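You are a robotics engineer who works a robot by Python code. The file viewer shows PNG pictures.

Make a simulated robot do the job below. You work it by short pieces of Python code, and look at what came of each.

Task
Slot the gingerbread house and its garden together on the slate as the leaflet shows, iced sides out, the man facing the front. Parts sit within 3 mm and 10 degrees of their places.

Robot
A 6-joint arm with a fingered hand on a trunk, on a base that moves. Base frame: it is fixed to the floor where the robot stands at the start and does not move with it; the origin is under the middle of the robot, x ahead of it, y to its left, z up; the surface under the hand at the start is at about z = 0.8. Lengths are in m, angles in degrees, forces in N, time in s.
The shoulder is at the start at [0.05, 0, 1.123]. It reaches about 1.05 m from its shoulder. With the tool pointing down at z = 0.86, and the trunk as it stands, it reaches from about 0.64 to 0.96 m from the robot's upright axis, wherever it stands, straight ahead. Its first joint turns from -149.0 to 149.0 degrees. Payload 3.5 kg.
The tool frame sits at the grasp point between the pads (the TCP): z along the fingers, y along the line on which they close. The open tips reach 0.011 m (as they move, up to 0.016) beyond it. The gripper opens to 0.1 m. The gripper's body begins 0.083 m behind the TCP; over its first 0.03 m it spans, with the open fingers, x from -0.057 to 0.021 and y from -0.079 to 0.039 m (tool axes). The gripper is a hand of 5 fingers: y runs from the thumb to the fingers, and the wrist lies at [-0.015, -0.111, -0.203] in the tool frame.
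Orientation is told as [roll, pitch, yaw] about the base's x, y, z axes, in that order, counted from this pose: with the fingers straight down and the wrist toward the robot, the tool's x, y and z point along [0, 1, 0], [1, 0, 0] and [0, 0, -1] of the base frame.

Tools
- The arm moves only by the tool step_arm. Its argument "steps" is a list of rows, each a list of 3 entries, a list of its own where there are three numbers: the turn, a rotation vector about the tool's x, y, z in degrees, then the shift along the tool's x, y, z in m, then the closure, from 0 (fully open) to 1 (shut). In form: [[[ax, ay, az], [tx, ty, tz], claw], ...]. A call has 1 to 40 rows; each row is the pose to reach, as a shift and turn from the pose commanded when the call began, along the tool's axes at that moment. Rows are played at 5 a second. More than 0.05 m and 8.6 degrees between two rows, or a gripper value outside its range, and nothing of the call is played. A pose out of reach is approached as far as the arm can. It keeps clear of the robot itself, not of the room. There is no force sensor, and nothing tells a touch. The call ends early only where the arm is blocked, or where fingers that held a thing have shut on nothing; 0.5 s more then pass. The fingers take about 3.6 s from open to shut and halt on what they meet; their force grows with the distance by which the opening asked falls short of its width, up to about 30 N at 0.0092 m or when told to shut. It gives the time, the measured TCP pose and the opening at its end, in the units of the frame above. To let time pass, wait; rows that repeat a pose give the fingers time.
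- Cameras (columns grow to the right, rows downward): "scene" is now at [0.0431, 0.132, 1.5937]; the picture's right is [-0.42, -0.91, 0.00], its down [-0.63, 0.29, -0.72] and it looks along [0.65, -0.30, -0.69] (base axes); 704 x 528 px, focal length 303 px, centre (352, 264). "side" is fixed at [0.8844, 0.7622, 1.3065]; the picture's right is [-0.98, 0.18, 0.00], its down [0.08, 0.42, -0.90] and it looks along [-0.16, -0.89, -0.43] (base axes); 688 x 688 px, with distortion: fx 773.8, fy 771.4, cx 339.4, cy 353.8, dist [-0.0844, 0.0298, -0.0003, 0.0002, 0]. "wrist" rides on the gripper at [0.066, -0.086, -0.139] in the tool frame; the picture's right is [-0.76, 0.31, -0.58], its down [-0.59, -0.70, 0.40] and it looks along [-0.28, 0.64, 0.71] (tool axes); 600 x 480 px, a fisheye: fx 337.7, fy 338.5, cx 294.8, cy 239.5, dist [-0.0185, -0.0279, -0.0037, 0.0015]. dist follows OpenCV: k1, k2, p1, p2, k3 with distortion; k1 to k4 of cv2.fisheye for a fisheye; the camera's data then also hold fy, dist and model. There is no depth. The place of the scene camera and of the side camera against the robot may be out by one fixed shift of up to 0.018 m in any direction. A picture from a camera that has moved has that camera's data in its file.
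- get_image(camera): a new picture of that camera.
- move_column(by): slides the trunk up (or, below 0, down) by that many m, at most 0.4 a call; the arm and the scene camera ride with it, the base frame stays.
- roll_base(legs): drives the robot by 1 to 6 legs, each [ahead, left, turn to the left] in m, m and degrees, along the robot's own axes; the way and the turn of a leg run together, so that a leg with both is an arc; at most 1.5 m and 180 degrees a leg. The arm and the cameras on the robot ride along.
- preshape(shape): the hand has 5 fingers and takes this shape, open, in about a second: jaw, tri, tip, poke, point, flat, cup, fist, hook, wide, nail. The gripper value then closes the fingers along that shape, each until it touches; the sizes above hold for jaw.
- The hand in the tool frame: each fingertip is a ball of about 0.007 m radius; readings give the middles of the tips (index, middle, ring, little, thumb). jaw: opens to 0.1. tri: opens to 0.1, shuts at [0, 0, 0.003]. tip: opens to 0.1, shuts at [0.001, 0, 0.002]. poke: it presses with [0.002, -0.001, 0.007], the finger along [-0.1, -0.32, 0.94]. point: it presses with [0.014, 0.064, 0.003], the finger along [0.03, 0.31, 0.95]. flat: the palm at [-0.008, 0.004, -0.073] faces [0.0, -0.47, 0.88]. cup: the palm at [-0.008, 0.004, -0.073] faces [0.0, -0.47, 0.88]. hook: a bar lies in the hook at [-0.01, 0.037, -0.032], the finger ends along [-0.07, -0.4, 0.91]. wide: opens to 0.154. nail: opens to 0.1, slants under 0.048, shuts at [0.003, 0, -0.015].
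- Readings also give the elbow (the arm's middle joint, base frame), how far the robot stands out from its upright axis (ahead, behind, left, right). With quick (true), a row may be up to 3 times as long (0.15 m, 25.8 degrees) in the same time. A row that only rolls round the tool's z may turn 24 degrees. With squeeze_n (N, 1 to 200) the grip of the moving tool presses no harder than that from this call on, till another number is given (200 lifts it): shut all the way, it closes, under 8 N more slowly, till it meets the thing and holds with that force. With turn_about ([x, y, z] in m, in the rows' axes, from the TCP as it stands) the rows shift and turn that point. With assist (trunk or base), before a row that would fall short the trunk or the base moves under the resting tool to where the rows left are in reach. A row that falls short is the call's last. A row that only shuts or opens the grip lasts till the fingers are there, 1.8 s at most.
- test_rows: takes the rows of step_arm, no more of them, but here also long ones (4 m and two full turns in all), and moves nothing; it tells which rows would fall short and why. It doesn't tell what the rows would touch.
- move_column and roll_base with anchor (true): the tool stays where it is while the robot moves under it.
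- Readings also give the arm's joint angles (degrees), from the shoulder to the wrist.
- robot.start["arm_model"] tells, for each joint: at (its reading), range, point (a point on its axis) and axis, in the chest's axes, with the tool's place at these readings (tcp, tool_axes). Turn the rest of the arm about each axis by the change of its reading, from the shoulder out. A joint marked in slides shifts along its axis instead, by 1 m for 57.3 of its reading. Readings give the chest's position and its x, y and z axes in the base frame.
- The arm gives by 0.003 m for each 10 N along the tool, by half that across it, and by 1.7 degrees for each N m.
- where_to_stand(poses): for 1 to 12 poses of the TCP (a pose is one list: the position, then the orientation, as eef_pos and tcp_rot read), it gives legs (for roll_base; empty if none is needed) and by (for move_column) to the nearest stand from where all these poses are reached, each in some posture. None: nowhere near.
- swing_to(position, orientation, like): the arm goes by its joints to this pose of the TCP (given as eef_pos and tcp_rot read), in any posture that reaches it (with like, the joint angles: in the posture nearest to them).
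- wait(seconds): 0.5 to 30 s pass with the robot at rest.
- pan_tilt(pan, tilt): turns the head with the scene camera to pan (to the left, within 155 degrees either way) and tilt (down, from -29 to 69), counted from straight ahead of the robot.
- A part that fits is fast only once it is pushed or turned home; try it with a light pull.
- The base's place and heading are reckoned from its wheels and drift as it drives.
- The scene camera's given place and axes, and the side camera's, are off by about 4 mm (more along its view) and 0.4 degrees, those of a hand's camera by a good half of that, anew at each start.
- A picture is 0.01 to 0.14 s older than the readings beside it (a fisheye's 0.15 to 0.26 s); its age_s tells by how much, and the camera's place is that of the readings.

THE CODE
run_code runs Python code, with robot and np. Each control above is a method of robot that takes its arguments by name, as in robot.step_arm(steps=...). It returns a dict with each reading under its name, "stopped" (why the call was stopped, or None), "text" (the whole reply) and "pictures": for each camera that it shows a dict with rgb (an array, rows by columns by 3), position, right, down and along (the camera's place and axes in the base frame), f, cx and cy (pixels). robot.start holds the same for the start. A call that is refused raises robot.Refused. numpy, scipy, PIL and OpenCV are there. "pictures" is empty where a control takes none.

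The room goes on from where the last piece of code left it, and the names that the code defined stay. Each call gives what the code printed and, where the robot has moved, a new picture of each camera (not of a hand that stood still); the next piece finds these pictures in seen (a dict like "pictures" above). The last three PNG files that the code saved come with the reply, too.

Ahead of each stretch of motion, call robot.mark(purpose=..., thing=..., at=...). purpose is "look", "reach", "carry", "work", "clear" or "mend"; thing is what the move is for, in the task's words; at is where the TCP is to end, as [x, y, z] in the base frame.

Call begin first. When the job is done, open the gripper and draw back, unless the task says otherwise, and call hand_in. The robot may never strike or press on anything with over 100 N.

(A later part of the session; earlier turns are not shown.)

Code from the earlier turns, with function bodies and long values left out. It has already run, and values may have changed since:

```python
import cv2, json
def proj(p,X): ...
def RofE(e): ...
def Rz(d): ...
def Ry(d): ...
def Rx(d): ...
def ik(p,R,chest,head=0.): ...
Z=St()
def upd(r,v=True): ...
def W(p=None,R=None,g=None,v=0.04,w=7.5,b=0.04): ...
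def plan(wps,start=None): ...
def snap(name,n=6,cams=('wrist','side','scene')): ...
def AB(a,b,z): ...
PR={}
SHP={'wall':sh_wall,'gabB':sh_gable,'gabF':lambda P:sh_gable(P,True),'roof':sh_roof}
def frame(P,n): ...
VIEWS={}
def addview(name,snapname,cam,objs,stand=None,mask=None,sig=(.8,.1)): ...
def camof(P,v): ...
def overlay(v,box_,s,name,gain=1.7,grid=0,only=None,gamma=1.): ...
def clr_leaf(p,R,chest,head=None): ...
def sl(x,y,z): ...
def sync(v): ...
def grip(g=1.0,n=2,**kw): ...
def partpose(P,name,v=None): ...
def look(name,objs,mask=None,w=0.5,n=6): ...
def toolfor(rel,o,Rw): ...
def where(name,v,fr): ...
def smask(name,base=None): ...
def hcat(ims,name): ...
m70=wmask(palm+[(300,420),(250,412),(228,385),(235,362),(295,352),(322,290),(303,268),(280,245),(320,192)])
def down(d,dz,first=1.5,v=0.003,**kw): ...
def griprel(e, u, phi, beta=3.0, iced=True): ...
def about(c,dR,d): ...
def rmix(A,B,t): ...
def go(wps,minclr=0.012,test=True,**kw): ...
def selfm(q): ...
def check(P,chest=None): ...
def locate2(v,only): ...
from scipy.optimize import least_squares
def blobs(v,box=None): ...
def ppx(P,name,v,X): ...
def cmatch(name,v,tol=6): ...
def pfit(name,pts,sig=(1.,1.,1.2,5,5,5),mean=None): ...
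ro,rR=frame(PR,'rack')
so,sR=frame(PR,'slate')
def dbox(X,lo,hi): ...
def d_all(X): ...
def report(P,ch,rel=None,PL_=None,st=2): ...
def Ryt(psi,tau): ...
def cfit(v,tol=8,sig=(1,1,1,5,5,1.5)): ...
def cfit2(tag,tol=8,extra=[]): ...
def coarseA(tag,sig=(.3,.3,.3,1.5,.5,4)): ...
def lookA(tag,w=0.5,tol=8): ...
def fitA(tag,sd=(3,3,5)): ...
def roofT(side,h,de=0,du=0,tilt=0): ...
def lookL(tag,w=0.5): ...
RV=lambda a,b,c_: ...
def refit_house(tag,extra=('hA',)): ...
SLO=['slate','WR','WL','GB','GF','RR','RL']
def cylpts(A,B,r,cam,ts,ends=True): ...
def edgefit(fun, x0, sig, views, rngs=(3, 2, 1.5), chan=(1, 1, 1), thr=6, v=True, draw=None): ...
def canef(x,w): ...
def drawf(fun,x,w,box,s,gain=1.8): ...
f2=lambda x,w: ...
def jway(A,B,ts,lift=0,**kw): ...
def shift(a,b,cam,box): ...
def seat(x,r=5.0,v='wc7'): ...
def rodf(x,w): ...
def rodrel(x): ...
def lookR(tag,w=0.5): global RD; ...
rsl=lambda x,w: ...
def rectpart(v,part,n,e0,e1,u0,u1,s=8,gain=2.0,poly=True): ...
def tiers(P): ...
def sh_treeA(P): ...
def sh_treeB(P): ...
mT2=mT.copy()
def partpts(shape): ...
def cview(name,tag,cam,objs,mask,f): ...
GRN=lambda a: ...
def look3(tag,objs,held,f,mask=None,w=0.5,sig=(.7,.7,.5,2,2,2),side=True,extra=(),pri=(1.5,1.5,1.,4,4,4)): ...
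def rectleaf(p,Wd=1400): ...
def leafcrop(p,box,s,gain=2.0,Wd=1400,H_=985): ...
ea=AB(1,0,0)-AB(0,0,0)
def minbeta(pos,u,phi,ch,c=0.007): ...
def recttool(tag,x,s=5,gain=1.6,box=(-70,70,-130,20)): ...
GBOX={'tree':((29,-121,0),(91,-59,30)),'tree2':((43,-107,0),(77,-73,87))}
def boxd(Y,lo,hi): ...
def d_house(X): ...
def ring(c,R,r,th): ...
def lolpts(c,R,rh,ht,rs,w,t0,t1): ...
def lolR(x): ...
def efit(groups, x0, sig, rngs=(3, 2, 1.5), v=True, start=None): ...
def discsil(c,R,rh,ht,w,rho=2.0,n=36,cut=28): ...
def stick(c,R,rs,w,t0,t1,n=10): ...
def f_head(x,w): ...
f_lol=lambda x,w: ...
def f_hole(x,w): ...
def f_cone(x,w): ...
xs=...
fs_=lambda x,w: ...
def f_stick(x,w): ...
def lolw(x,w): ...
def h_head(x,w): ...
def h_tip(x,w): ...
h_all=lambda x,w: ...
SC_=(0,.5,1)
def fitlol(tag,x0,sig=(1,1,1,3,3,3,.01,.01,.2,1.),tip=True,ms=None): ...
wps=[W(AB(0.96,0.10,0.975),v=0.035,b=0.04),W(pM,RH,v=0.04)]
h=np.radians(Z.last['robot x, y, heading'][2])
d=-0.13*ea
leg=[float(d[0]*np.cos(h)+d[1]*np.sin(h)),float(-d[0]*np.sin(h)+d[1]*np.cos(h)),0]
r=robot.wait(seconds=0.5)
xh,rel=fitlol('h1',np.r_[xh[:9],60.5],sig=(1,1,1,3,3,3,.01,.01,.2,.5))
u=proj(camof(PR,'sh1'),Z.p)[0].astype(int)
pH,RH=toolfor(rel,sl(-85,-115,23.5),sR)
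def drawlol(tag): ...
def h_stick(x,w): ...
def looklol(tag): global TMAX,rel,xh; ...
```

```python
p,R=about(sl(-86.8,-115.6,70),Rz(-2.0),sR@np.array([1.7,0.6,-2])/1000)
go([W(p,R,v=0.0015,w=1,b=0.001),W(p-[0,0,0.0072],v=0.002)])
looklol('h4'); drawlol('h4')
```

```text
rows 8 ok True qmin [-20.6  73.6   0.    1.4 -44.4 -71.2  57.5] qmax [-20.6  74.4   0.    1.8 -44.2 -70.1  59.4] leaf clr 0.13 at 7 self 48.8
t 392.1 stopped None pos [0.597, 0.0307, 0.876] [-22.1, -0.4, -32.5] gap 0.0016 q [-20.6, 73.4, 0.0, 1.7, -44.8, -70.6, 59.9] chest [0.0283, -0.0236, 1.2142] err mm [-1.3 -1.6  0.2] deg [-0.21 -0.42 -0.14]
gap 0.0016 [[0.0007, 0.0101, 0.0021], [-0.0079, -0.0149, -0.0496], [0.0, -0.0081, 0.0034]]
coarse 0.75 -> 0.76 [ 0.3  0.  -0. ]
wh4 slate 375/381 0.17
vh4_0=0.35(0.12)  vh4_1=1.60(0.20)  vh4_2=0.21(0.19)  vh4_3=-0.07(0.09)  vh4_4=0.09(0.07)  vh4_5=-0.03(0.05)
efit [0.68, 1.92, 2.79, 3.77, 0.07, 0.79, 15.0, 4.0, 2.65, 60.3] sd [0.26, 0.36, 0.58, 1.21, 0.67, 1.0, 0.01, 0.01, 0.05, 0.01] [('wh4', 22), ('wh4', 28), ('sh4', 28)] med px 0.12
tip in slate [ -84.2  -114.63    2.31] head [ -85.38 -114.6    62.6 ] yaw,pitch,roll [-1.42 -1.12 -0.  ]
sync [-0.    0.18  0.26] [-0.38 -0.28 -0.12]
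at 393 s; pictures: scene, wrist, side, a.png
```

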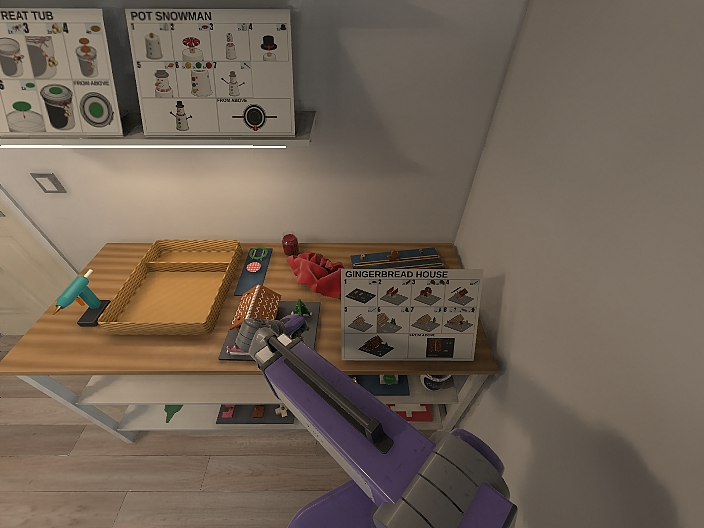

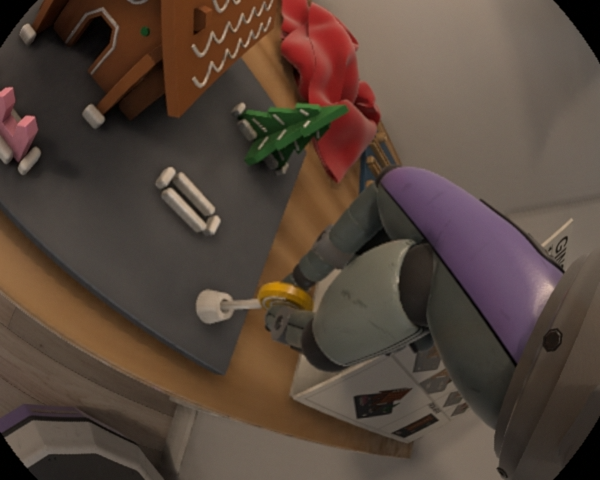

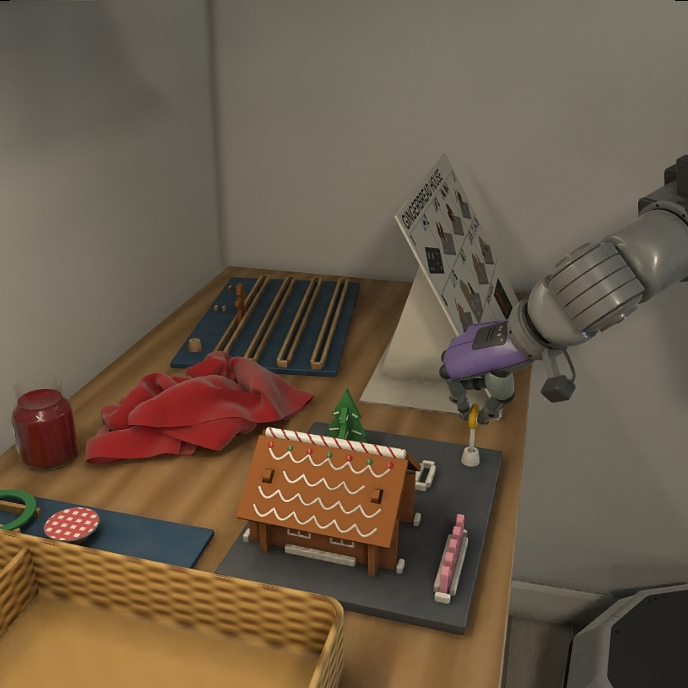

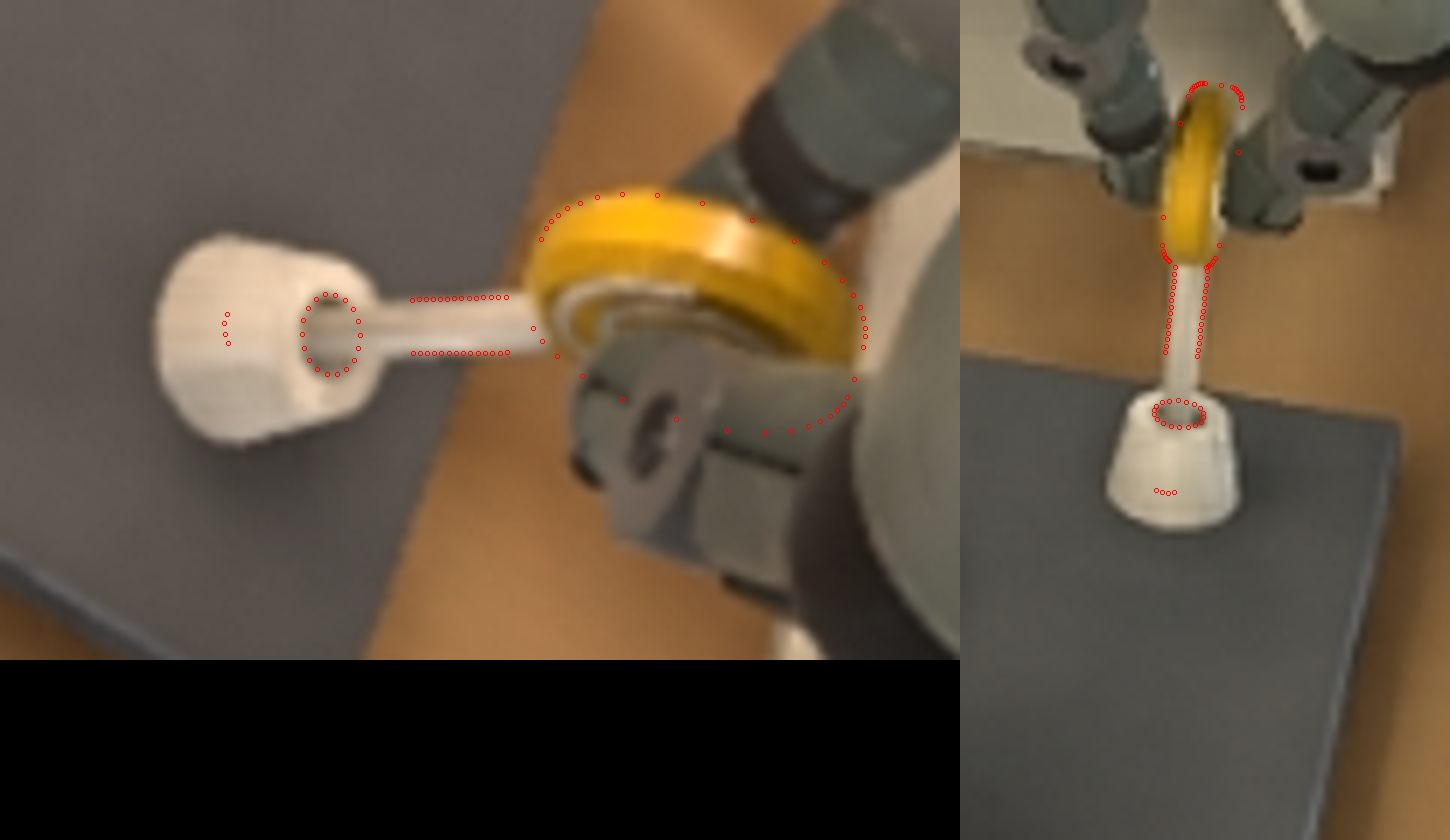

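```python
robot.mark(purpose='clear',thing='lollipop',at=(Z.p-Z.R[:,2]*0.04).tolist())
grip(0.76,1)
look('h5',SLO,m70); addview('sh5','h5','side',SLO,None,smask('h5'))
def s_head(x,w): return discsil(so+sR@x[:3],sR@lolR(x),x[6],x[7],w)
def s_stick(x,w): return stick(so+sR@x[:3],sR@lolR(x),x[8],w,22 if w[0]=='w' else 17,36 if w[0]=='w' else 41,12)
s_all=lambda x,w:(np.r_[s_head(x,w)[0],s_stick(x,w)[0]],None)
YC2=(0.6,0.5,-0.9)
xL=efit([('wh5',s_head,YC2,2,mT2),('wh5',s_stick,SC_,5,mT2),('sh5',s_stick,SC_,5,None),('sh5',s_head,YC2,2,None)],[-85,-115,62.5,0,0,0,15,4,2.55],[2,2,2,6,3,3,.2,.2,.2],rngs=(4,3,2,1.5))
hcat([drawf(s_all,xL,'wh5',(170,250,330,360),6,1.4),drawf(s_all,xL,'sh5',(440,380,510,475),7,1.3)],'a.png')
```

```text
t 394.3 stopped None pos [0.5985, 0.0303, 0.8755] [-22.1, -0.4, -32.5] gap 0.0299 q [-20.6, 73.3, 0.0, 1.7, -44.8, -70.5, 59.9] chest [0.0285, -0.0236, 1.2141] err mm [ 0.2 -2.2 -0.5] deg [ 0.17 -0.14 -0.01]
[[0.0, 0.0186, 0.0025], [-0.008, -0.0128, -0.0328], [-0.0228, -0.0174, -0.0411], [-0.0335, -0.0161, -0.0488], [0.0006, -0.0198, 0.0031]]
gap 0.0299 [[0.0, 0.0186, 0.0025], [-0.0075, -0.0114, -0.0323], [0.0006, -0.0198, 0.0031]]
coarse 0.73 -> 0.76 [ 0.3  0.7 -0.2]
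wh5 slate 378/386 0.18
vh5_0=0.42(0.12)  vh5_1=2.32(0.19)  vh5_2=-0.33(0.18)  vh5_3=-0.09(0.09)  vh5_4=0.07(0.07)  vh5_5=-0.01(0.06)
efit [-85.06, -117.55, 63.5, -5.45, 0.09, 1.47, 14.57, 2.31, 2.69] sd [0.18, 0.47, 0.33, 1.53, 0.5, 1.01, 0.21, 0.29, 0.06] [('wh5', 15), ('wh5', 24), ('sh5', 24), ('sh5', 36)] med px 0.2
at 395 s; pictures: scene, wrist, side, a.png
```

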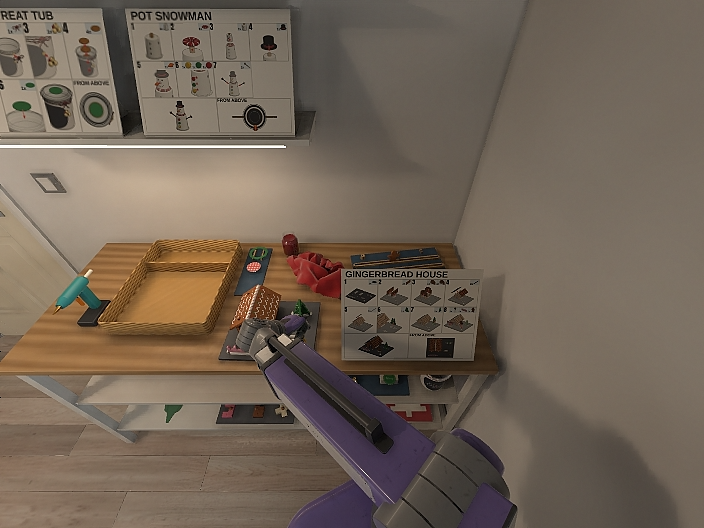

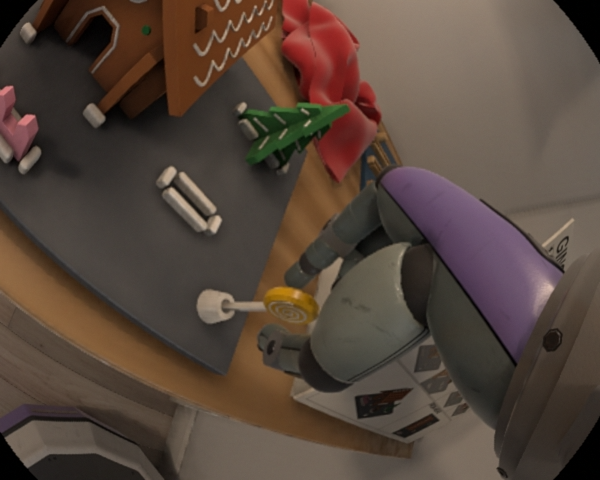

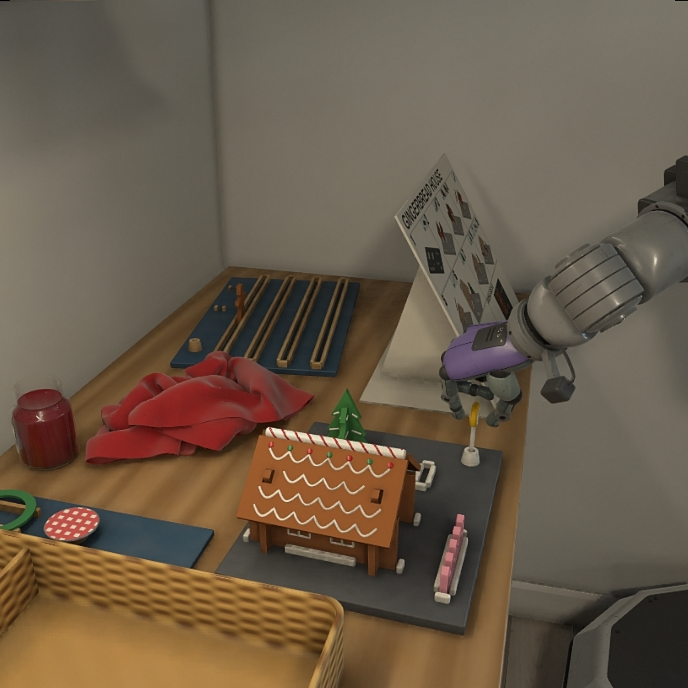

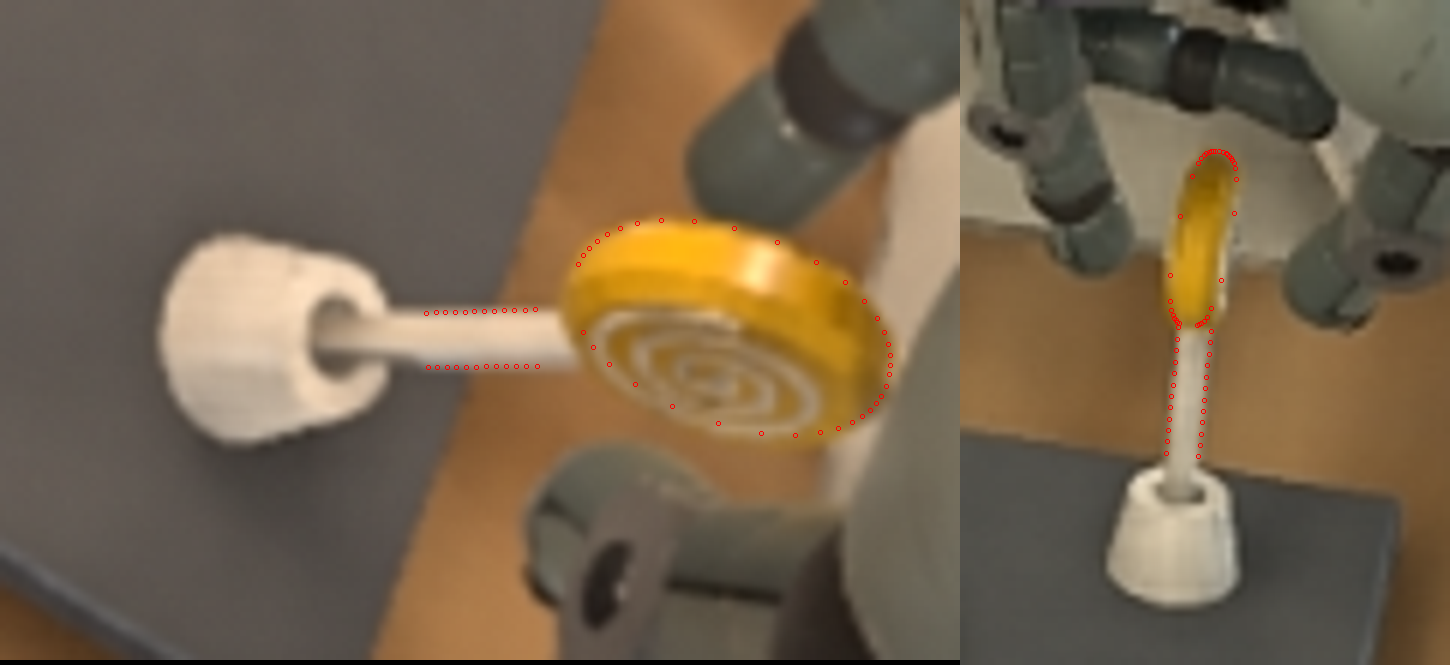

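```python
mO=np.ones_like(mT2)
def lolsock(fr,sx,sy):
    def pose(x): o,R=frame(PR,fr); M=Rx(x[2])@Ry(x[1])@Rz(x[0]); return o+R@(np.array([sx,sy,7.])+M[:,2]*(x[3]-7)),R@M
    return (lambda x,w:discsil(*pose(x),x[4],x[5],w,n=48)),(lambda x,w:stick(*pose(x),x[6],w,22 if w[0]=='w' else 17,36 if w[0]=='w' else 41,12)),pose
def efitc(views,funs,x0,sig,rngs=(2.5,2,1.5,1.2),thr=5):
    # strongest colour edge of either sign
    x0=np.array(x0,float); x=x0.copy(); sig=np.array(sig,float)
    for rng in rngs:
        D=[]
        for w in views:
          for fun in funs:
            c=camof(PR,w); X,Dn=fun(x,w); u=proj(c,X/1000); n=proj(c,(X+Dn*.1)/1000)-u; n/=np.linalg.norm(n,axis=1)[:,None]
            s=np.arange(-rng-.75,rng+.76,.125); Q=(u[:,None]+n[:,None]*s[None,:,None]).astype(np.float32)
            I=cv2.remap(VIEWS[w]['im'].astype(np.float32),Q[...,0],Q[...,1],cv2.INTER_CUBIC); G=np.linalg.norm(I[:,:-12]-I[:,12:],axis=2); k=G.argmax(1); ok=(G.max(1)>thr)&(k>0)&(k<G.shape[1]-1)
            D.append((w,fun,c,u+n*s[6:-6][k][:,None],n,ok))
        f=lambda y: np.r_[np.concatenate([((proj(c,fun(y,w)[0]/1000)-m)*n).sum(1)[ok]/0.4 for w,fun,c,m,n,ok in D]),(y-x0)/sig]
        S=least_squares(f,x,loss='soft_l1'); x=S.x
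    print(views,np.round(x,2).tolist(),'sd',np.round(np.sqrt(np.diag(np.linalg.inv(S.jac.T@S.jac))),2).tolist(),[int(d[5].sum()) for d in D],round(np.median(np.abs(S.fun[:-len(x)]))*.4,2)); return x
rh_,rs_,rp_=lolsock('rack',100,140); sh_,ss_,sp_=lolsock('slate',-85,-115)
xr=efitc(['wg7','wd8','we1','we8','we9','wf1','sf1'],[rh_,rs_],[0,0,0,63,15,4,2.4],[3,2,2,1,.5,.5,.5]); print(rR.T@(rp_(xr)[0]-ro))
xr1=efitc(['wg7'],[rh_,rs_],xr,[5,3,3,.01,.01,.01,.3]); print(rR.T@(rp_(xr1)[0]-ro))
for vs in (['wh5'],['wh5','sh5']):
    xs1=efitc(vs,[sh_,ss_],np.r_[-3,0,3,xr[3:]],[5,3,3,.01 if len(vs)==1 else 1,.01,.01,.3]); print(sR.T@(sp_(xs1)[0]-so))
hcat([drawf(lambda x,w:(np.r_[rh_(x,w)[0],rs_(x,w)[0]],None),xr1,'wg7',(185,270,325,350),6,1.5),drawf(lambda x,w:(np.r_[sh_(x,w)[0],ss_(x,w)[0]],None),xs1,'wh5',(185,270,325,350),6,1.4),drawf(lambda x,w:(np.r_[sh_(x,w)[0],ss_(x,w)[0]],None),xs1,'sh5',(450,390,495,470),6,1.4)],'a.png')
```

```text
['wg7', 'wd8', 'we1', 'we8', 'we9', 'wf1', 'sf1'] [-0.73, 0.53, 0.02, 62.59, 15.0, 3.14, 2.52] sd [0.39, 0.08, 0.05, 0.09, 0.05, 0.08, 0.04] [47, 24, 44, 22, 42, 16, 44, 12, 43, 17, 43, 20, 45, 24] 0.26
[100.5142 139.9846  62.5857]
['wg7'] [-0.79, 0.59, 0.09, 62.59, 15.0, 3.14, 2.42] sd [0.49, 0.07, 0.09, 0.01, 0.01, 0.01, 0.08] [47, 24] 0.32
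[100.5679 139.9107  62.5853]
['wh5'] [-2.13, 0.05, 3.73, 62.59, 15.0, 3.14, 2.66] sd [0.43, 0.07, 0.1, 0.01, 0.01, 0.01, 0.05] [45, 24] 0.15
[ -84.9553 -118.6148   62.4701]
['wh5', 'sh5'] [-1.68, 0.18, 3.95, 62.35, 14.99, 3.14, 2.65] sd [0.43, 0.12, 0.24, 0.16, 0.01, 0.01, 0.05] [47, 24, 43, 24] 0.21
[ -84.8249 -118.8137   62.2157]
at 395 s; pictures: a.png
```

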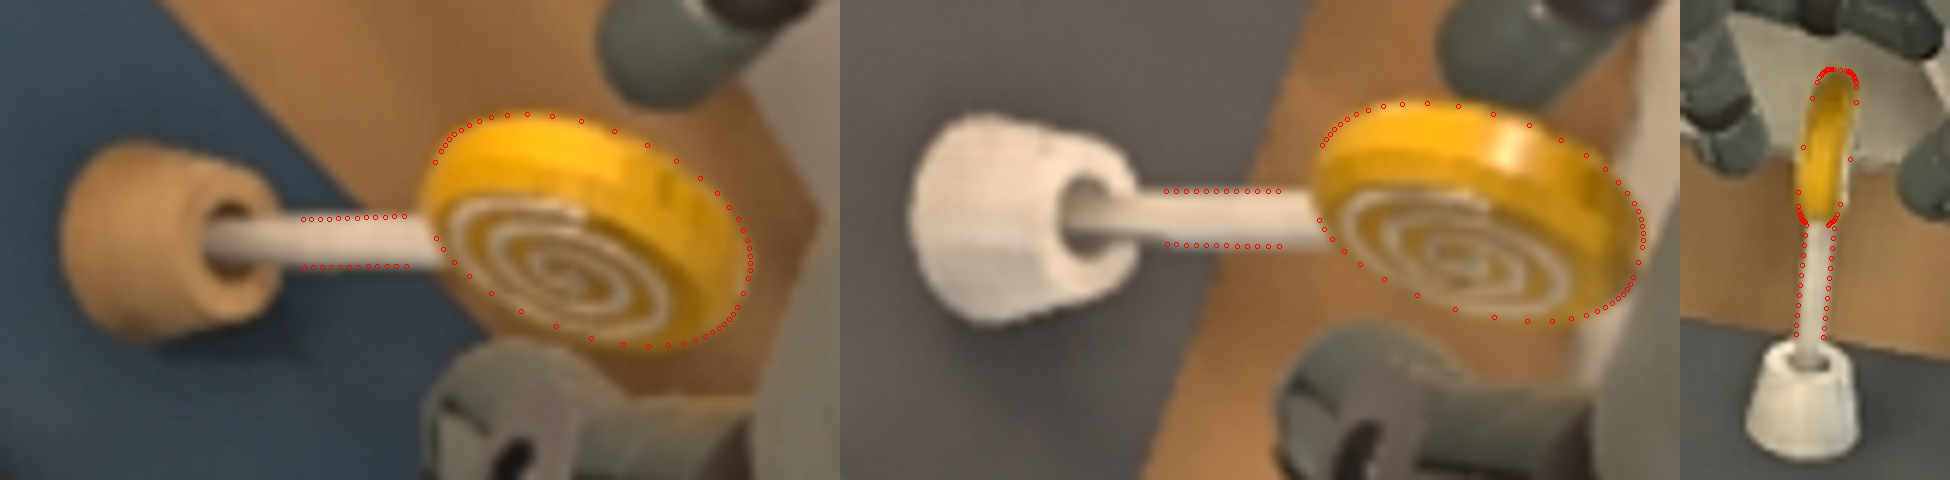

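```python
robot.mark(purpose='mend',thing='lollipop',at=(Z.p+sR@np.array([0,0.0038,0])).tolist())
grip(1.0,2,squeeze_n=3)
if Z.last['fingertips'][0][1]-Z.last['fingertips'][4][1]>0.0235: r=robot.wait(seconds=1.0); upd(r); print(r['fingertips'])
def lolnow(tag,x0,held=True):
    look(tag,SLO,mT2); addview('s'+tag,tag,'side',SLO,None,smask(tag))
    def vis(x,w):
        X,D=sh_(x,w); return (X[KEEP[w]],D[KEEP[w]])
    KEEP={}
    for w in ('w'+tag,'s'+tag):
        u=np.round(proj(camof(PR,w),sh_(x0,w)[0]/1000)).astype(int); KEEP[w]=(mT2[u[:,1],u[:,0]]>0) if (w[0]=='w' and held) else np.ones(len(u),bool)
    x=efitc(['w'+tag,'s'+tag],[vis,ss_],np.r_[x0[:3],62.5,15,3.14,2.6],[5,3,3,.3,.01,.01,.2],rngs=(3.5,2.5,2,1.5,1.2)); print('head',np.round(sR.T@(sp_(x)[0]-so),2)); sync('w'+tag)
    f=lambda x,w:(np.r_[vis(x,w)[0],ss_(x,w)[0]],None); hcat([drawf(f,x,'w'+tag,(185,270,325,350),7,1.4),drawf(f,x,'s'+tag,(450,390,495,470),7,1.4)],'a.png'); return x
xs2=lolnow('h6',xs1)
```

```text
t 397.4 stopped None pos [0.5985, 0.0303, 0.8755] [-22.1, -0.4, -32.5] gap 0.0144 q [-20.6, 73.3, 0.0, 1.7, -44.8, -70.5, 59.9] chest [0.0285, -0.0236, 1.2141] err mm [ 0.2 -2.2 -0.5] deg [ 0.17 -0.14 -0.01]
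[[0.0015, 0.014, 0.0028], [-0.0091, -0.0104, -0.0341], [-0.0233, -0.0171, -0.0422], [-0.0335, -0.0158, -0.0513], [0.0004, -0.0056, 0.0028]]
gap 0.0144 [[0.0015, 0.014, 0.0028], [-0.0089, -0.0128, -0.0364], [0.0004, -0.0056, 0.0028]]
coarse 0.72 -> 0.75 [ 0.3  0.7 -0.2]
wh6 slate 379/386 0.18
vh6_0=0.44(0.12)  vh6_1=2.33(0.19)  vh6_2=-0.32(0.19)  vh6_3=-0.09(0.09)  vh6_4=0.07(0.07)  vh6_5=-0.01(0.06)
['wh6', 'sh6'] [12.37, 3.64, 3.62, 62.02, 15.0, 3.14, 2.66] sd [0.79, 0.15, 0.33, 0.25, 0.01, 0.01, 0.06] [12, 24, 44, 24] 0.35
head [ -81.51 -118.47   61.8 ]
sync [ 0.08 -0.06 -1.07] [ 0.05  0.06 -0.01]
at 398 s; pictures: scene, wrist, side, a.png
```

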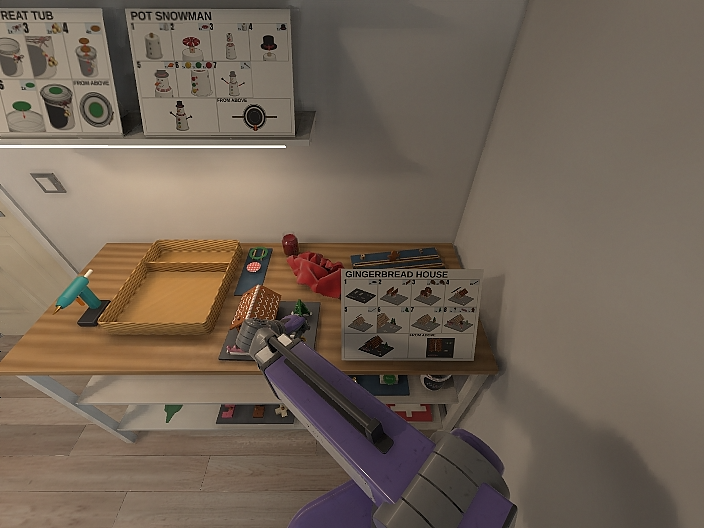

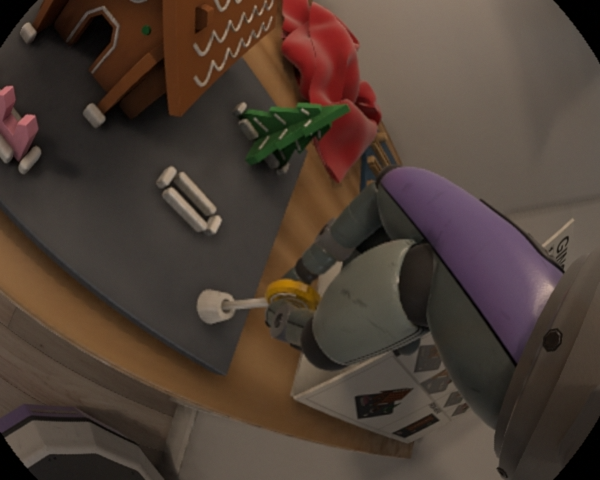

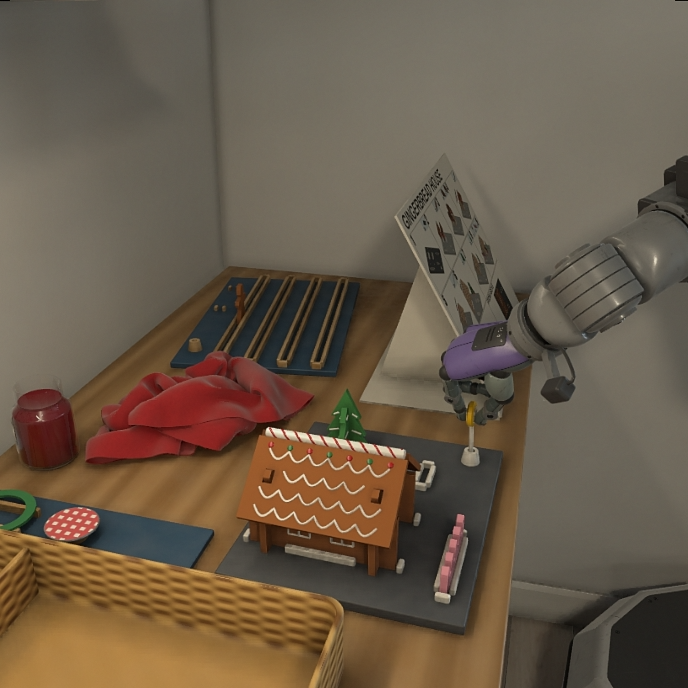

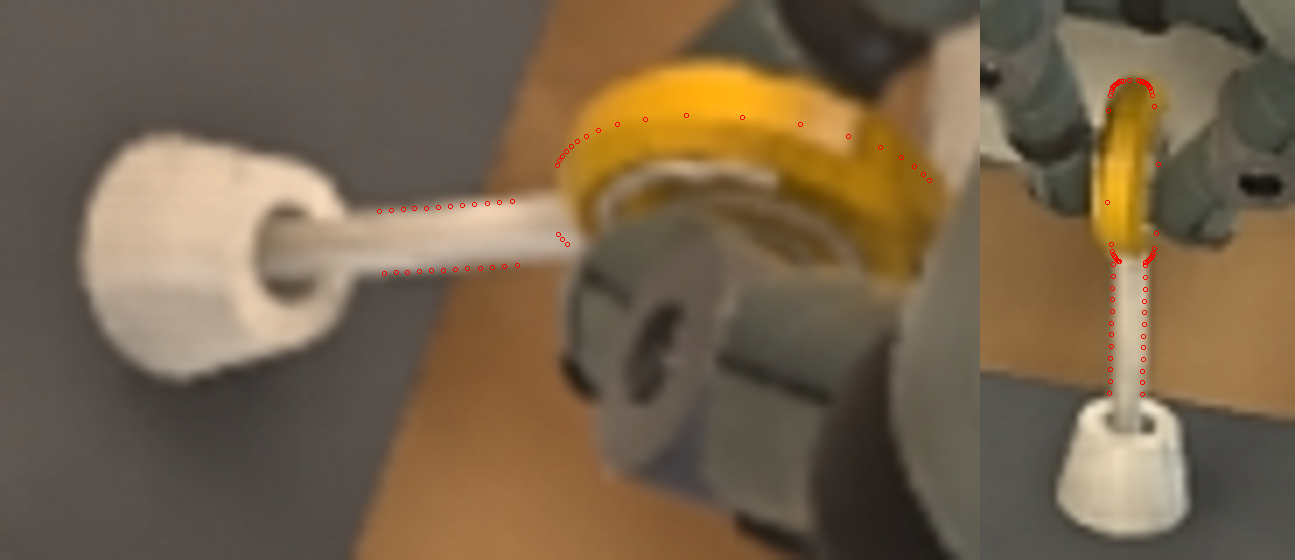

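```python
def lolfit(tag,x0,held=True):
    best=None
    for dp in (-2,0,2):
        xi=np.r_[x0[0],x0[1]+dp,x0[2],62.5,15,3.14,2.6]; KEEP={}
        for w in ('w'+tag,'s'+tag):
            u=np.round(proj(camof(PR,w),sh_(xi,w)[0]/1000)).astype(int); KEEP[w]=(u[:,1]<306) if (w[0]=='w' and held) else np.ones(len(u),bool)
        vis=lambda x,w,K=KEEP:(sh_(x,w)[0][K[w]],sh_(x,w)[1][K[w]])
        xi=efit([('w'+tag,vis,YC2,2,None),('w'+tag,ss_,SC_,5,None),('s'+tag,ss_,SC_,5,None)],xi,[4,3,3,.2,.01,.01,.2],rngs=(4,3,2),v=False)
        x=efitc(['w'+tag,'s'+tag],[vis,ss_],np.r_[xi[:3],62.5,15,3.14,2.6],[4,3,3,.3,.01,.01,.2],rngs=(1.5,1.2)); print('head',np.round(sR.T@(sp_(x)[0]-so),2))
        if dp==0: best=x; f=lambda x,w,vis=vis:(np.r_[vis(x,w)[0],ss_(x,w)[0]],None)
    hcat([drawf(f,best,'w'+tag,(185,270,325,350),7,1.4),drawf(f,best,'s'+tag,(450,390,495,470),7,1.4)],'a.png'); return best
xs2=lolfit('h6',[0,3.7,3.7])
```

```text
['wh6', 'sh6'] [-4.62, 3.48, 2.7, 63.22, 15.0, 3.14, 2.61] sd [0.76, 0.13, 0.26, 0.19, 0.01, 0.01, 0.06] [21, 24, 44, 24] 0.28
head [ -81.59 -117.64   63.06]
['wh6', 'sh6'] [-4.78, 3.45, 2.66, 63.27, 15.0, 3.14, 2.6] sd [0.74, 0.13, 0.25, 0.18, 0.01, 0.01, 0.05] [22, 24, 43, 24] 0.27
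head [ -81.61 -117.61   63.1 ]
['wh6', 'sh6'] [-5.13, 3.56, 2.94, 63.07, 15.0, 3.14, 2.61] sd [0.75, 0.13, 0.26, 0.19, 0.01, 0.01, 0.05] [22, 24, 43, 24] 0.29
head [ -81.52 -117.87   62.89]
at 398 s; pictures: a.png
```

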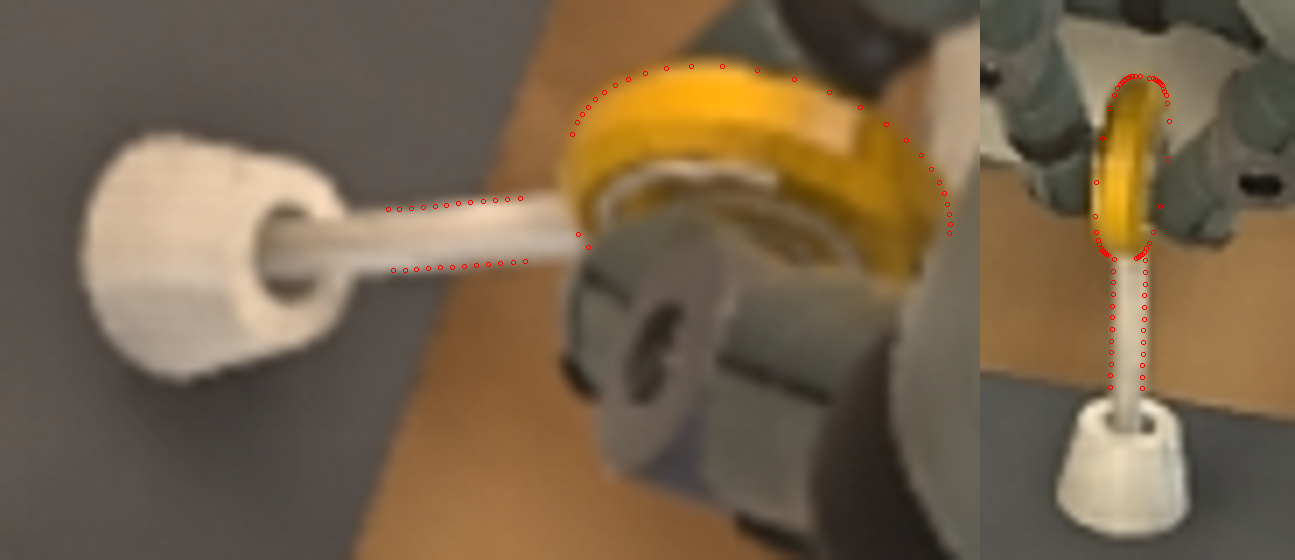

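```python
p,R=about(sl(-81.6,-117.7,62.5),sR@Rz(3.5)@Rx(-2.7)@sR.T,sR@np.array([-3.6,2.8,0.1])/1000); print(sR.T@(p-Z.p)*1000)
go([W(p,R,v=0.0012,w=1.0)])
look('h7',SLO,mT2); addview('sh7','h7','side',SLO,None,smask('h7')); sync('wh7')
xs3=lolfit('h7',[-1,0,0])
```

```text
[-3.8211  2.5369 -0.0767]
rows 7 ok True qmin [-21.9  72.9   0.    1.8 -46.5 -70.8  57.5] qmax [-20.8  73.4   0.    1.9 -44.9 -70.6  59.8] leaf clr 0.13 at 0 self 49.2
t 399.6 stopped None pos [0.5964, 0.0353, 0.8758] [-24.8, -0.6, -28.9] gap 0.0149 q [-21.7, 72.9, 0.0, 1.6, -46.5, -70.2, 57.5] chest [0.0285, -0.0236, 1.2141] err mm [ 0.3 -1.1  0.9] deg [ 0.15 -0.13  0.07]
gap 0.0149 [[0.0015, 0.014, 0.0028], [-0.0081, -0.0126, -0.0383], [0.0017, -0.0066, 0.0032]]
coarse 0.74 -> 0.76 [ 0.1  0.5 -0.3]
wh7 slate 418/425 0.16
vh7_0=0.08(0.11)  vh7_1=2.34(0.18)  vh7_2=-0.17(0.19)  vh7_3=-0.05(0.08)  vh7_4=0.06(0.07)  vh7_5=-0.07(0.05)
sync [0.02 0.6  0.09] [ 0.08 -0.03  0.07]
['wh7', 'sh7'] [-2.0, -0.8, -1.4, 63.4, 15.0, 3.14, 2.41] sd [0.71, 0.13, 0.22, 0.2, 0.01, 0.01, 0.05] [23, 24, 41, 24] 0.28
head [ -85.79 -113.62   63.38]
['wh7', 'sh7'] [-2.12, -0.89, -1.51, 63.56, 15.0, 3.14, 2.41] sd [0.67, 0.13, 0.21, 0.18, 0.01, 0.01, 0.05] [26, 24, 39, 24] 0.26
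head [ -85.87 -113.51   63.53]
['wh7', 'sh7'] [-1.95, -0.85, -1.5, 63.51, 15.0, 3.14, 2.41] sd [0.66, 0.13, 0.21, 0.18, 0.01, 0.01, 0.05] [28, 24, 40, 24] 0.24
head [ -85.84 -113.52   63.49]
at 400 s; pictures: scene, wrist, side, a.png
```

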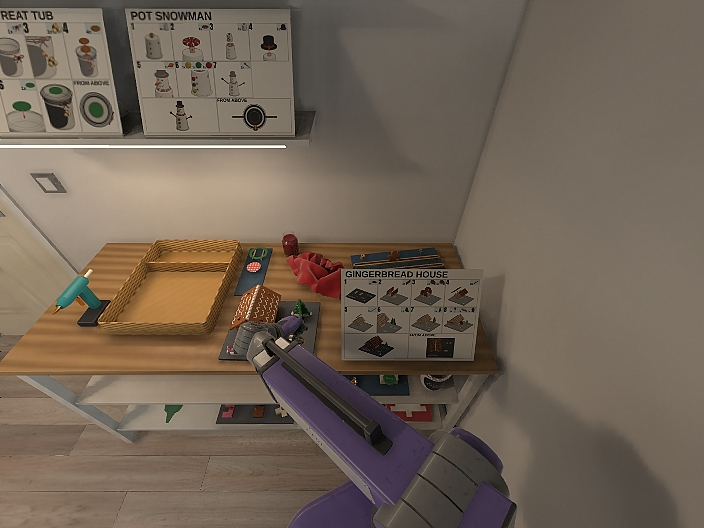

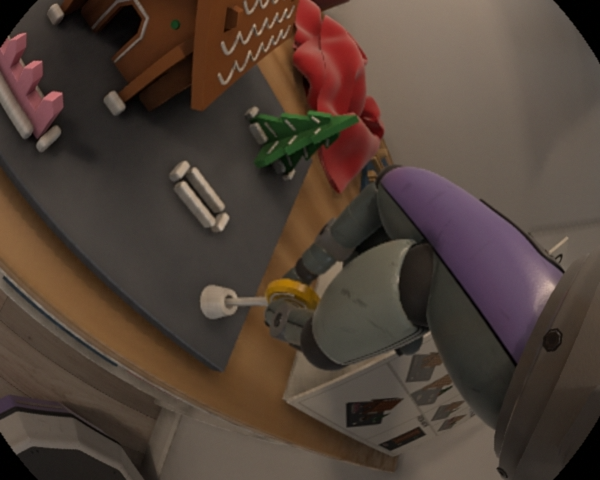

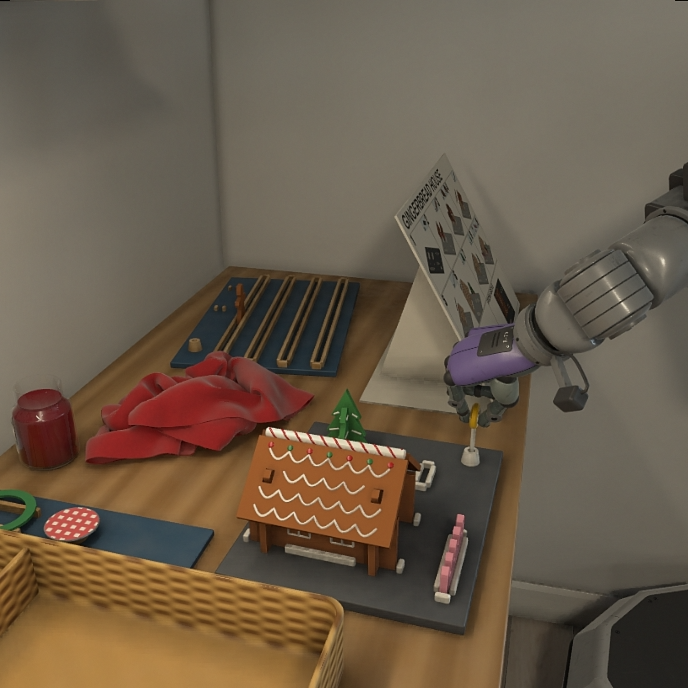

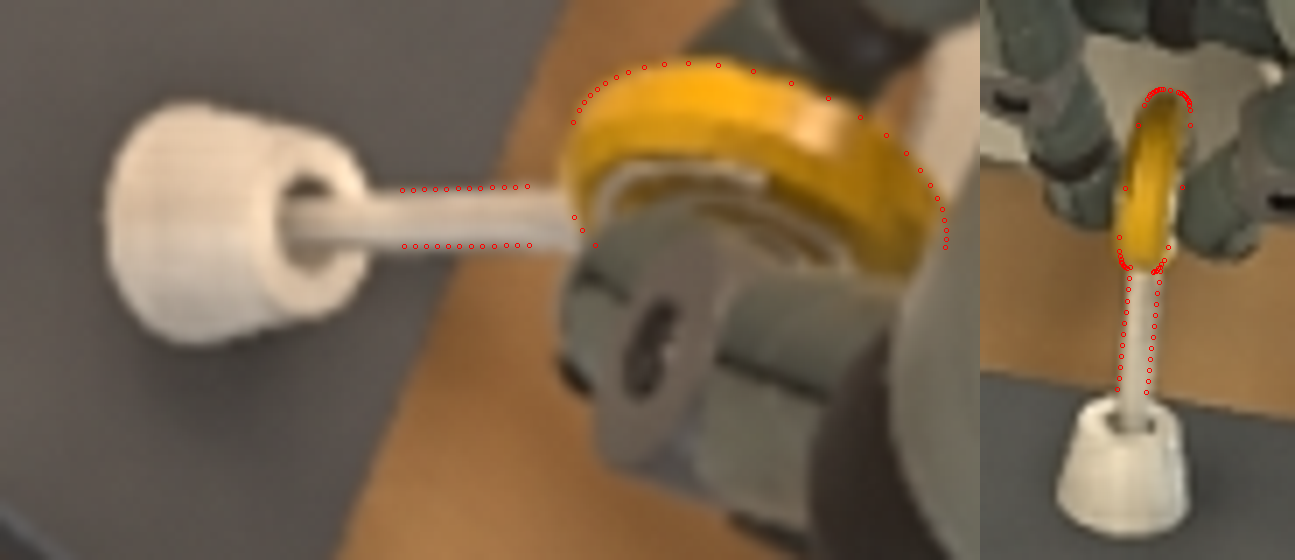

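```python
robot.mark(purpose='clear',thing='lollipop',at=(Z.p-Z.R[:,2]*0.04).tolist())
r=robot.step_arm(steps=[[[0,0,0],[0,0,0],g] for g in (1.0,0.965,0.93,0.895,0.86,0.81,0.76)],squeeze_n=1); Z.g=0.76; upd(r); print(r['fingertips'])
look('h8',SLO,m70); addview('sh8','h8','side',SLO,None,smask('h8')); sync('wh8')
xs4=lolfit('h8',[-1,0,0.5],held=False)
```

```text
t 402.6 stopped None pos [0.5964, 0.0353, 0.8758] [-24.8, -0.6, -28.9] gap 0.0229 q [-21.7, 72.9, 0.0, 1.6, -46.4, -70.2, 57.5] chest [0.0285, -0.0236, 1.2141] err mm [ 0.3 -1.7  0.8] deg [ 0.07 -0.1   0.01]
[[0.0004, 0.019, 0.0042], [-0.0091, -0.0117, -0.0331], [-0.0231, -0.0163, -0.042], [-0.0323, -0.0163, -0.0482], [0.0003, -0.0204, 0.0029]]
gap 0.0236 [[0.0004, 0.019, 0.0042], [-0.0091, -0.0117, -0.0331], [0.0003, -0.0204, 0.0029]]
coarse 0.73 -> 0.76 [ 0.2  0.5 -0.5]
wh8 slate 416/425 0.16
vh8_0=0.09(0.11)  vh8_1=2.37(0.19)  vh8_2=-0.20(0.19)  vh8_3=-0.04(0.08)  vh8_4=0.06(0.07)  vh8_5=-0.07(0.05)
sync [0.   0.03 0.02] [ 0.02  0.   -0.01]
['wh8', 'sh8'] [-6.58, 0.14, -2.5, 62.53, 15.0, 3.14, 2.55] sd [0.46, 0.11, 0.17, 0.14, 0.01, 0.01, 0.06] [44, 24, 46, 23] 0.29
head [ -84.86 -112.57   62.47]
['wh8', 'sh8'] [-6.65, 0.12, -2.51, 62.54, 15.0, 3.14, 2.55] sd [0.44, 0.11, 0.17, 0.14, 0.01, 0.01, 0.06] [44, 24, 46, 23] 0.31
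head [ -84.89 -112.57   62.49]
['wh8', 'sh8'] [-6.53, 0.13, -2.54, 62.54, 15.0, 3.14, 2.55] sd [0.45, 0.11, 0.17, 0.14, 0.01, 0.01, 0.06] [44, 24, 46, 24] 0.31
head [ -84.88 -112.54   62.49]
at 403 s; pictures: scene, wrist, side, a.png
```

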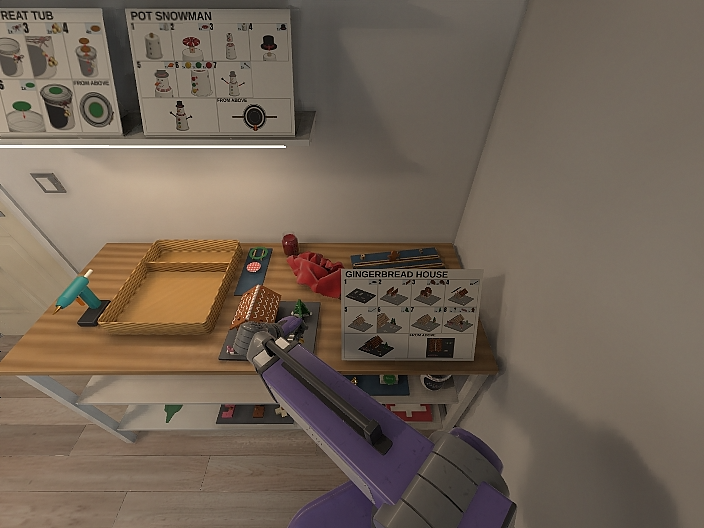

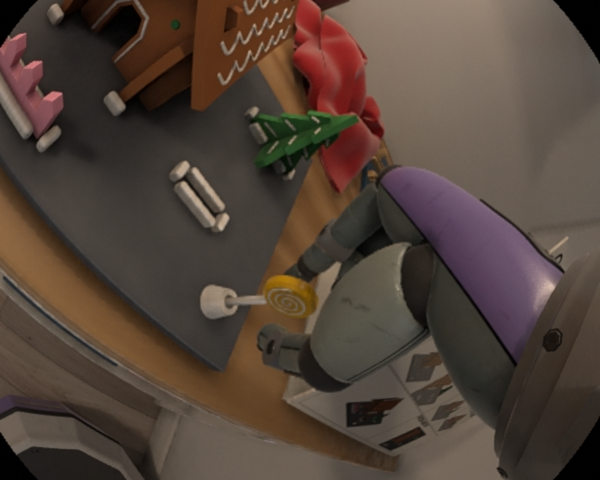

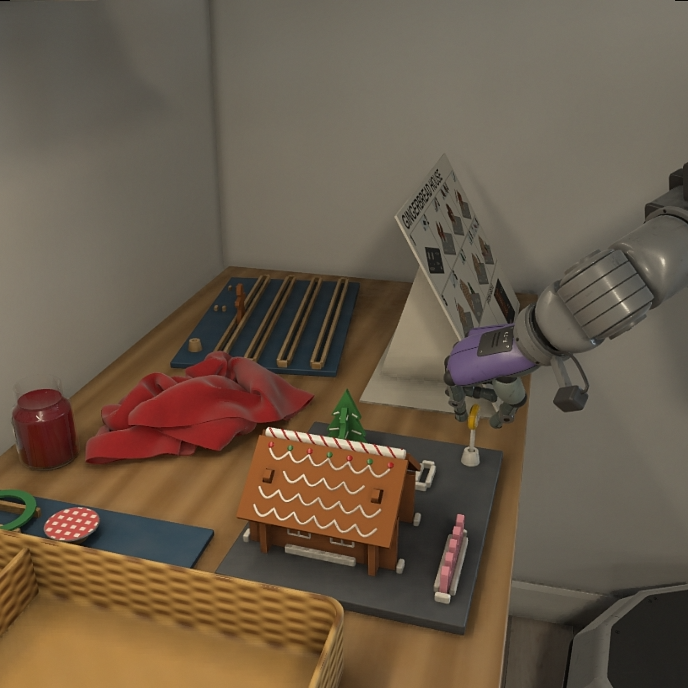

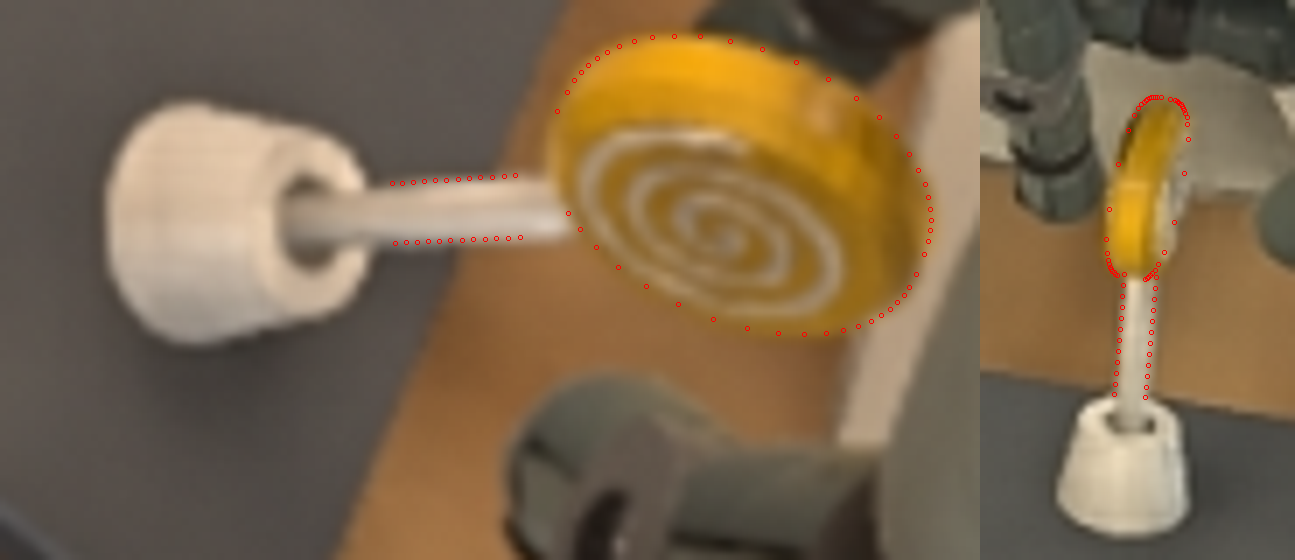

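```python
GBOX['lolly']=((-90,-128,0),(-80,-97,78))
oM,RM_=partpose(PR,'man','wh8'); where('man','wh8','rack'); print(SHP['man'](PR)[0].round(1).tolist())
print([(u,b,round(clr_leaf(*toolfor(griprel(0,u,0,b,iced=False),oM/1000,rR),Z.chest),4),round(ik(*toolfor(griprel(0,u,0,b,iced=False),oM/1000,rR),Z.chest,Z.head)[3],1)) for u in (53,) for b in (3,4,5,6,7)])
relM=griprel(0,62,0,5.5,iced=False); pG,RG=toolfor(relM,oM/1000,rR)
wps=[W(Z.p-Z.R[:,2]*0.045+sR[:,0]*0.002,v=0.02,b=0.015),W(AB(0.62,0.30,0.975),R=rmix(Z.R,RG,0.15),b=0.05),W(AB(0.80,0.22,0.985),R=rmix(Z.R,RG,0.6),g=0.72,b=0.08),W(pG+[0,0,0.05],RG,b=0.03),W(pG,g=0.74,v=0.012)]
P=plan(wps); check(P); report(P,Z.chest)
```

```text
man in rack [54.99 19.93 -0.01] yaw,pitch,roll [ 0.14 -0.08  0.01]
[[0.0, 12.0], [4.0, 0.0], [19.0, 0.0], [19.0, 6.0], [10.5, 22.0], [10.5, 34.0], [22.0, 34.0], [24.0, 39.0], [22.0, 44.0], [6.0, 45.0], [10.5, 50.0], [10.5, 59.0], [4.5, 65.0], [-4.5, 65.0], [-10.5, 59.0], [-10.5, 50.0], [-6.0, 45.0], [-22.0, 44.0], [-24.0, 39.0], [-22.0, 34.0], [-10.5, 34.0], [-10.5, 22.0], [-19.0, 6.0], [-19.0, 0.0], [-4.0, 0.0]]
[(53, 3, np.float64(0.0052), np.float64(17.7)), (53, 4, np.float64(0.0072), np.float64(17.9)), (53, 5, np.float64(0.0086), np.float64(18.0)), (53, 6, np.float64(0.0106), np.float64(18.2)), (53, 7, np.float64(0.0119), np.float64(18.4))]
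rows 24 ok True qmin [-22.8  73.4   0.    1.8 -46.3 -74.1 -19. ] qmax [ 31.1  87.8   0.   18.    9.9 -50.5  57.2] leaf clr 0.016 at 23 self 45.9
[0.525 0.287 0.879] [-22.  73.   0.   2. -46. -71.  57.] part  hand ('house', 1)
[0.527 0.3   0.907] [-23.  77.   0.   2. -46. -74.  55.] part  hand ('house', 9)
[0.577 0.302 0.947] [-18.  82.   0.   3. -43. -73.  48.] part  hand ('house', 63)
[0.649 0.286 0.976] [-11.  86.   0.   5. -37. -69.  39.] part  hand ('house', 69)
[0.723 0.254 0.981] [ -3.  87.   0.   7. -29. -63.  29.] part  hand ('house', 85)
[0.79  0.212 0.98 ] [  5.  88.   0.  10. -21. -59.  19.] part  hand ('leaf', 85)
[0.839 0.15  0.969] [ 12.  87.   0.  11. -12. -56.   9.] part  hand ('leaf', 82)
[0.877 0.081 0.953] [ 19.  86.   0.  13.  -4. -54.  -1.] part  hand ('leaf', 71)
[0.915 0.012 0.938] [ 26.  85.   0.  15.   3. -53. -10.] part  hand ('leaf', 62)
[ 0.944 -0.04   0.922] [ 30.  84.   0.  17.   9. -54. -17.] part  hand ('man', 37)
[ 0.949 -0.049  0.895] [ 31.  82.   0.  18.  10. -52. -19.] part  hand ('man', 10)
[ 0.949 -0.049  0.876] [ 31.  81.   0.  18.  10. -51. -19.] part  hand ('man', 0)
[ 0.949 -0.049  0.874] [ 31.  81.   0.  18.  10. -50. -19.] part  hand ('man', 0)
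at 403 s; pictures: none, as the robot has not moved
```

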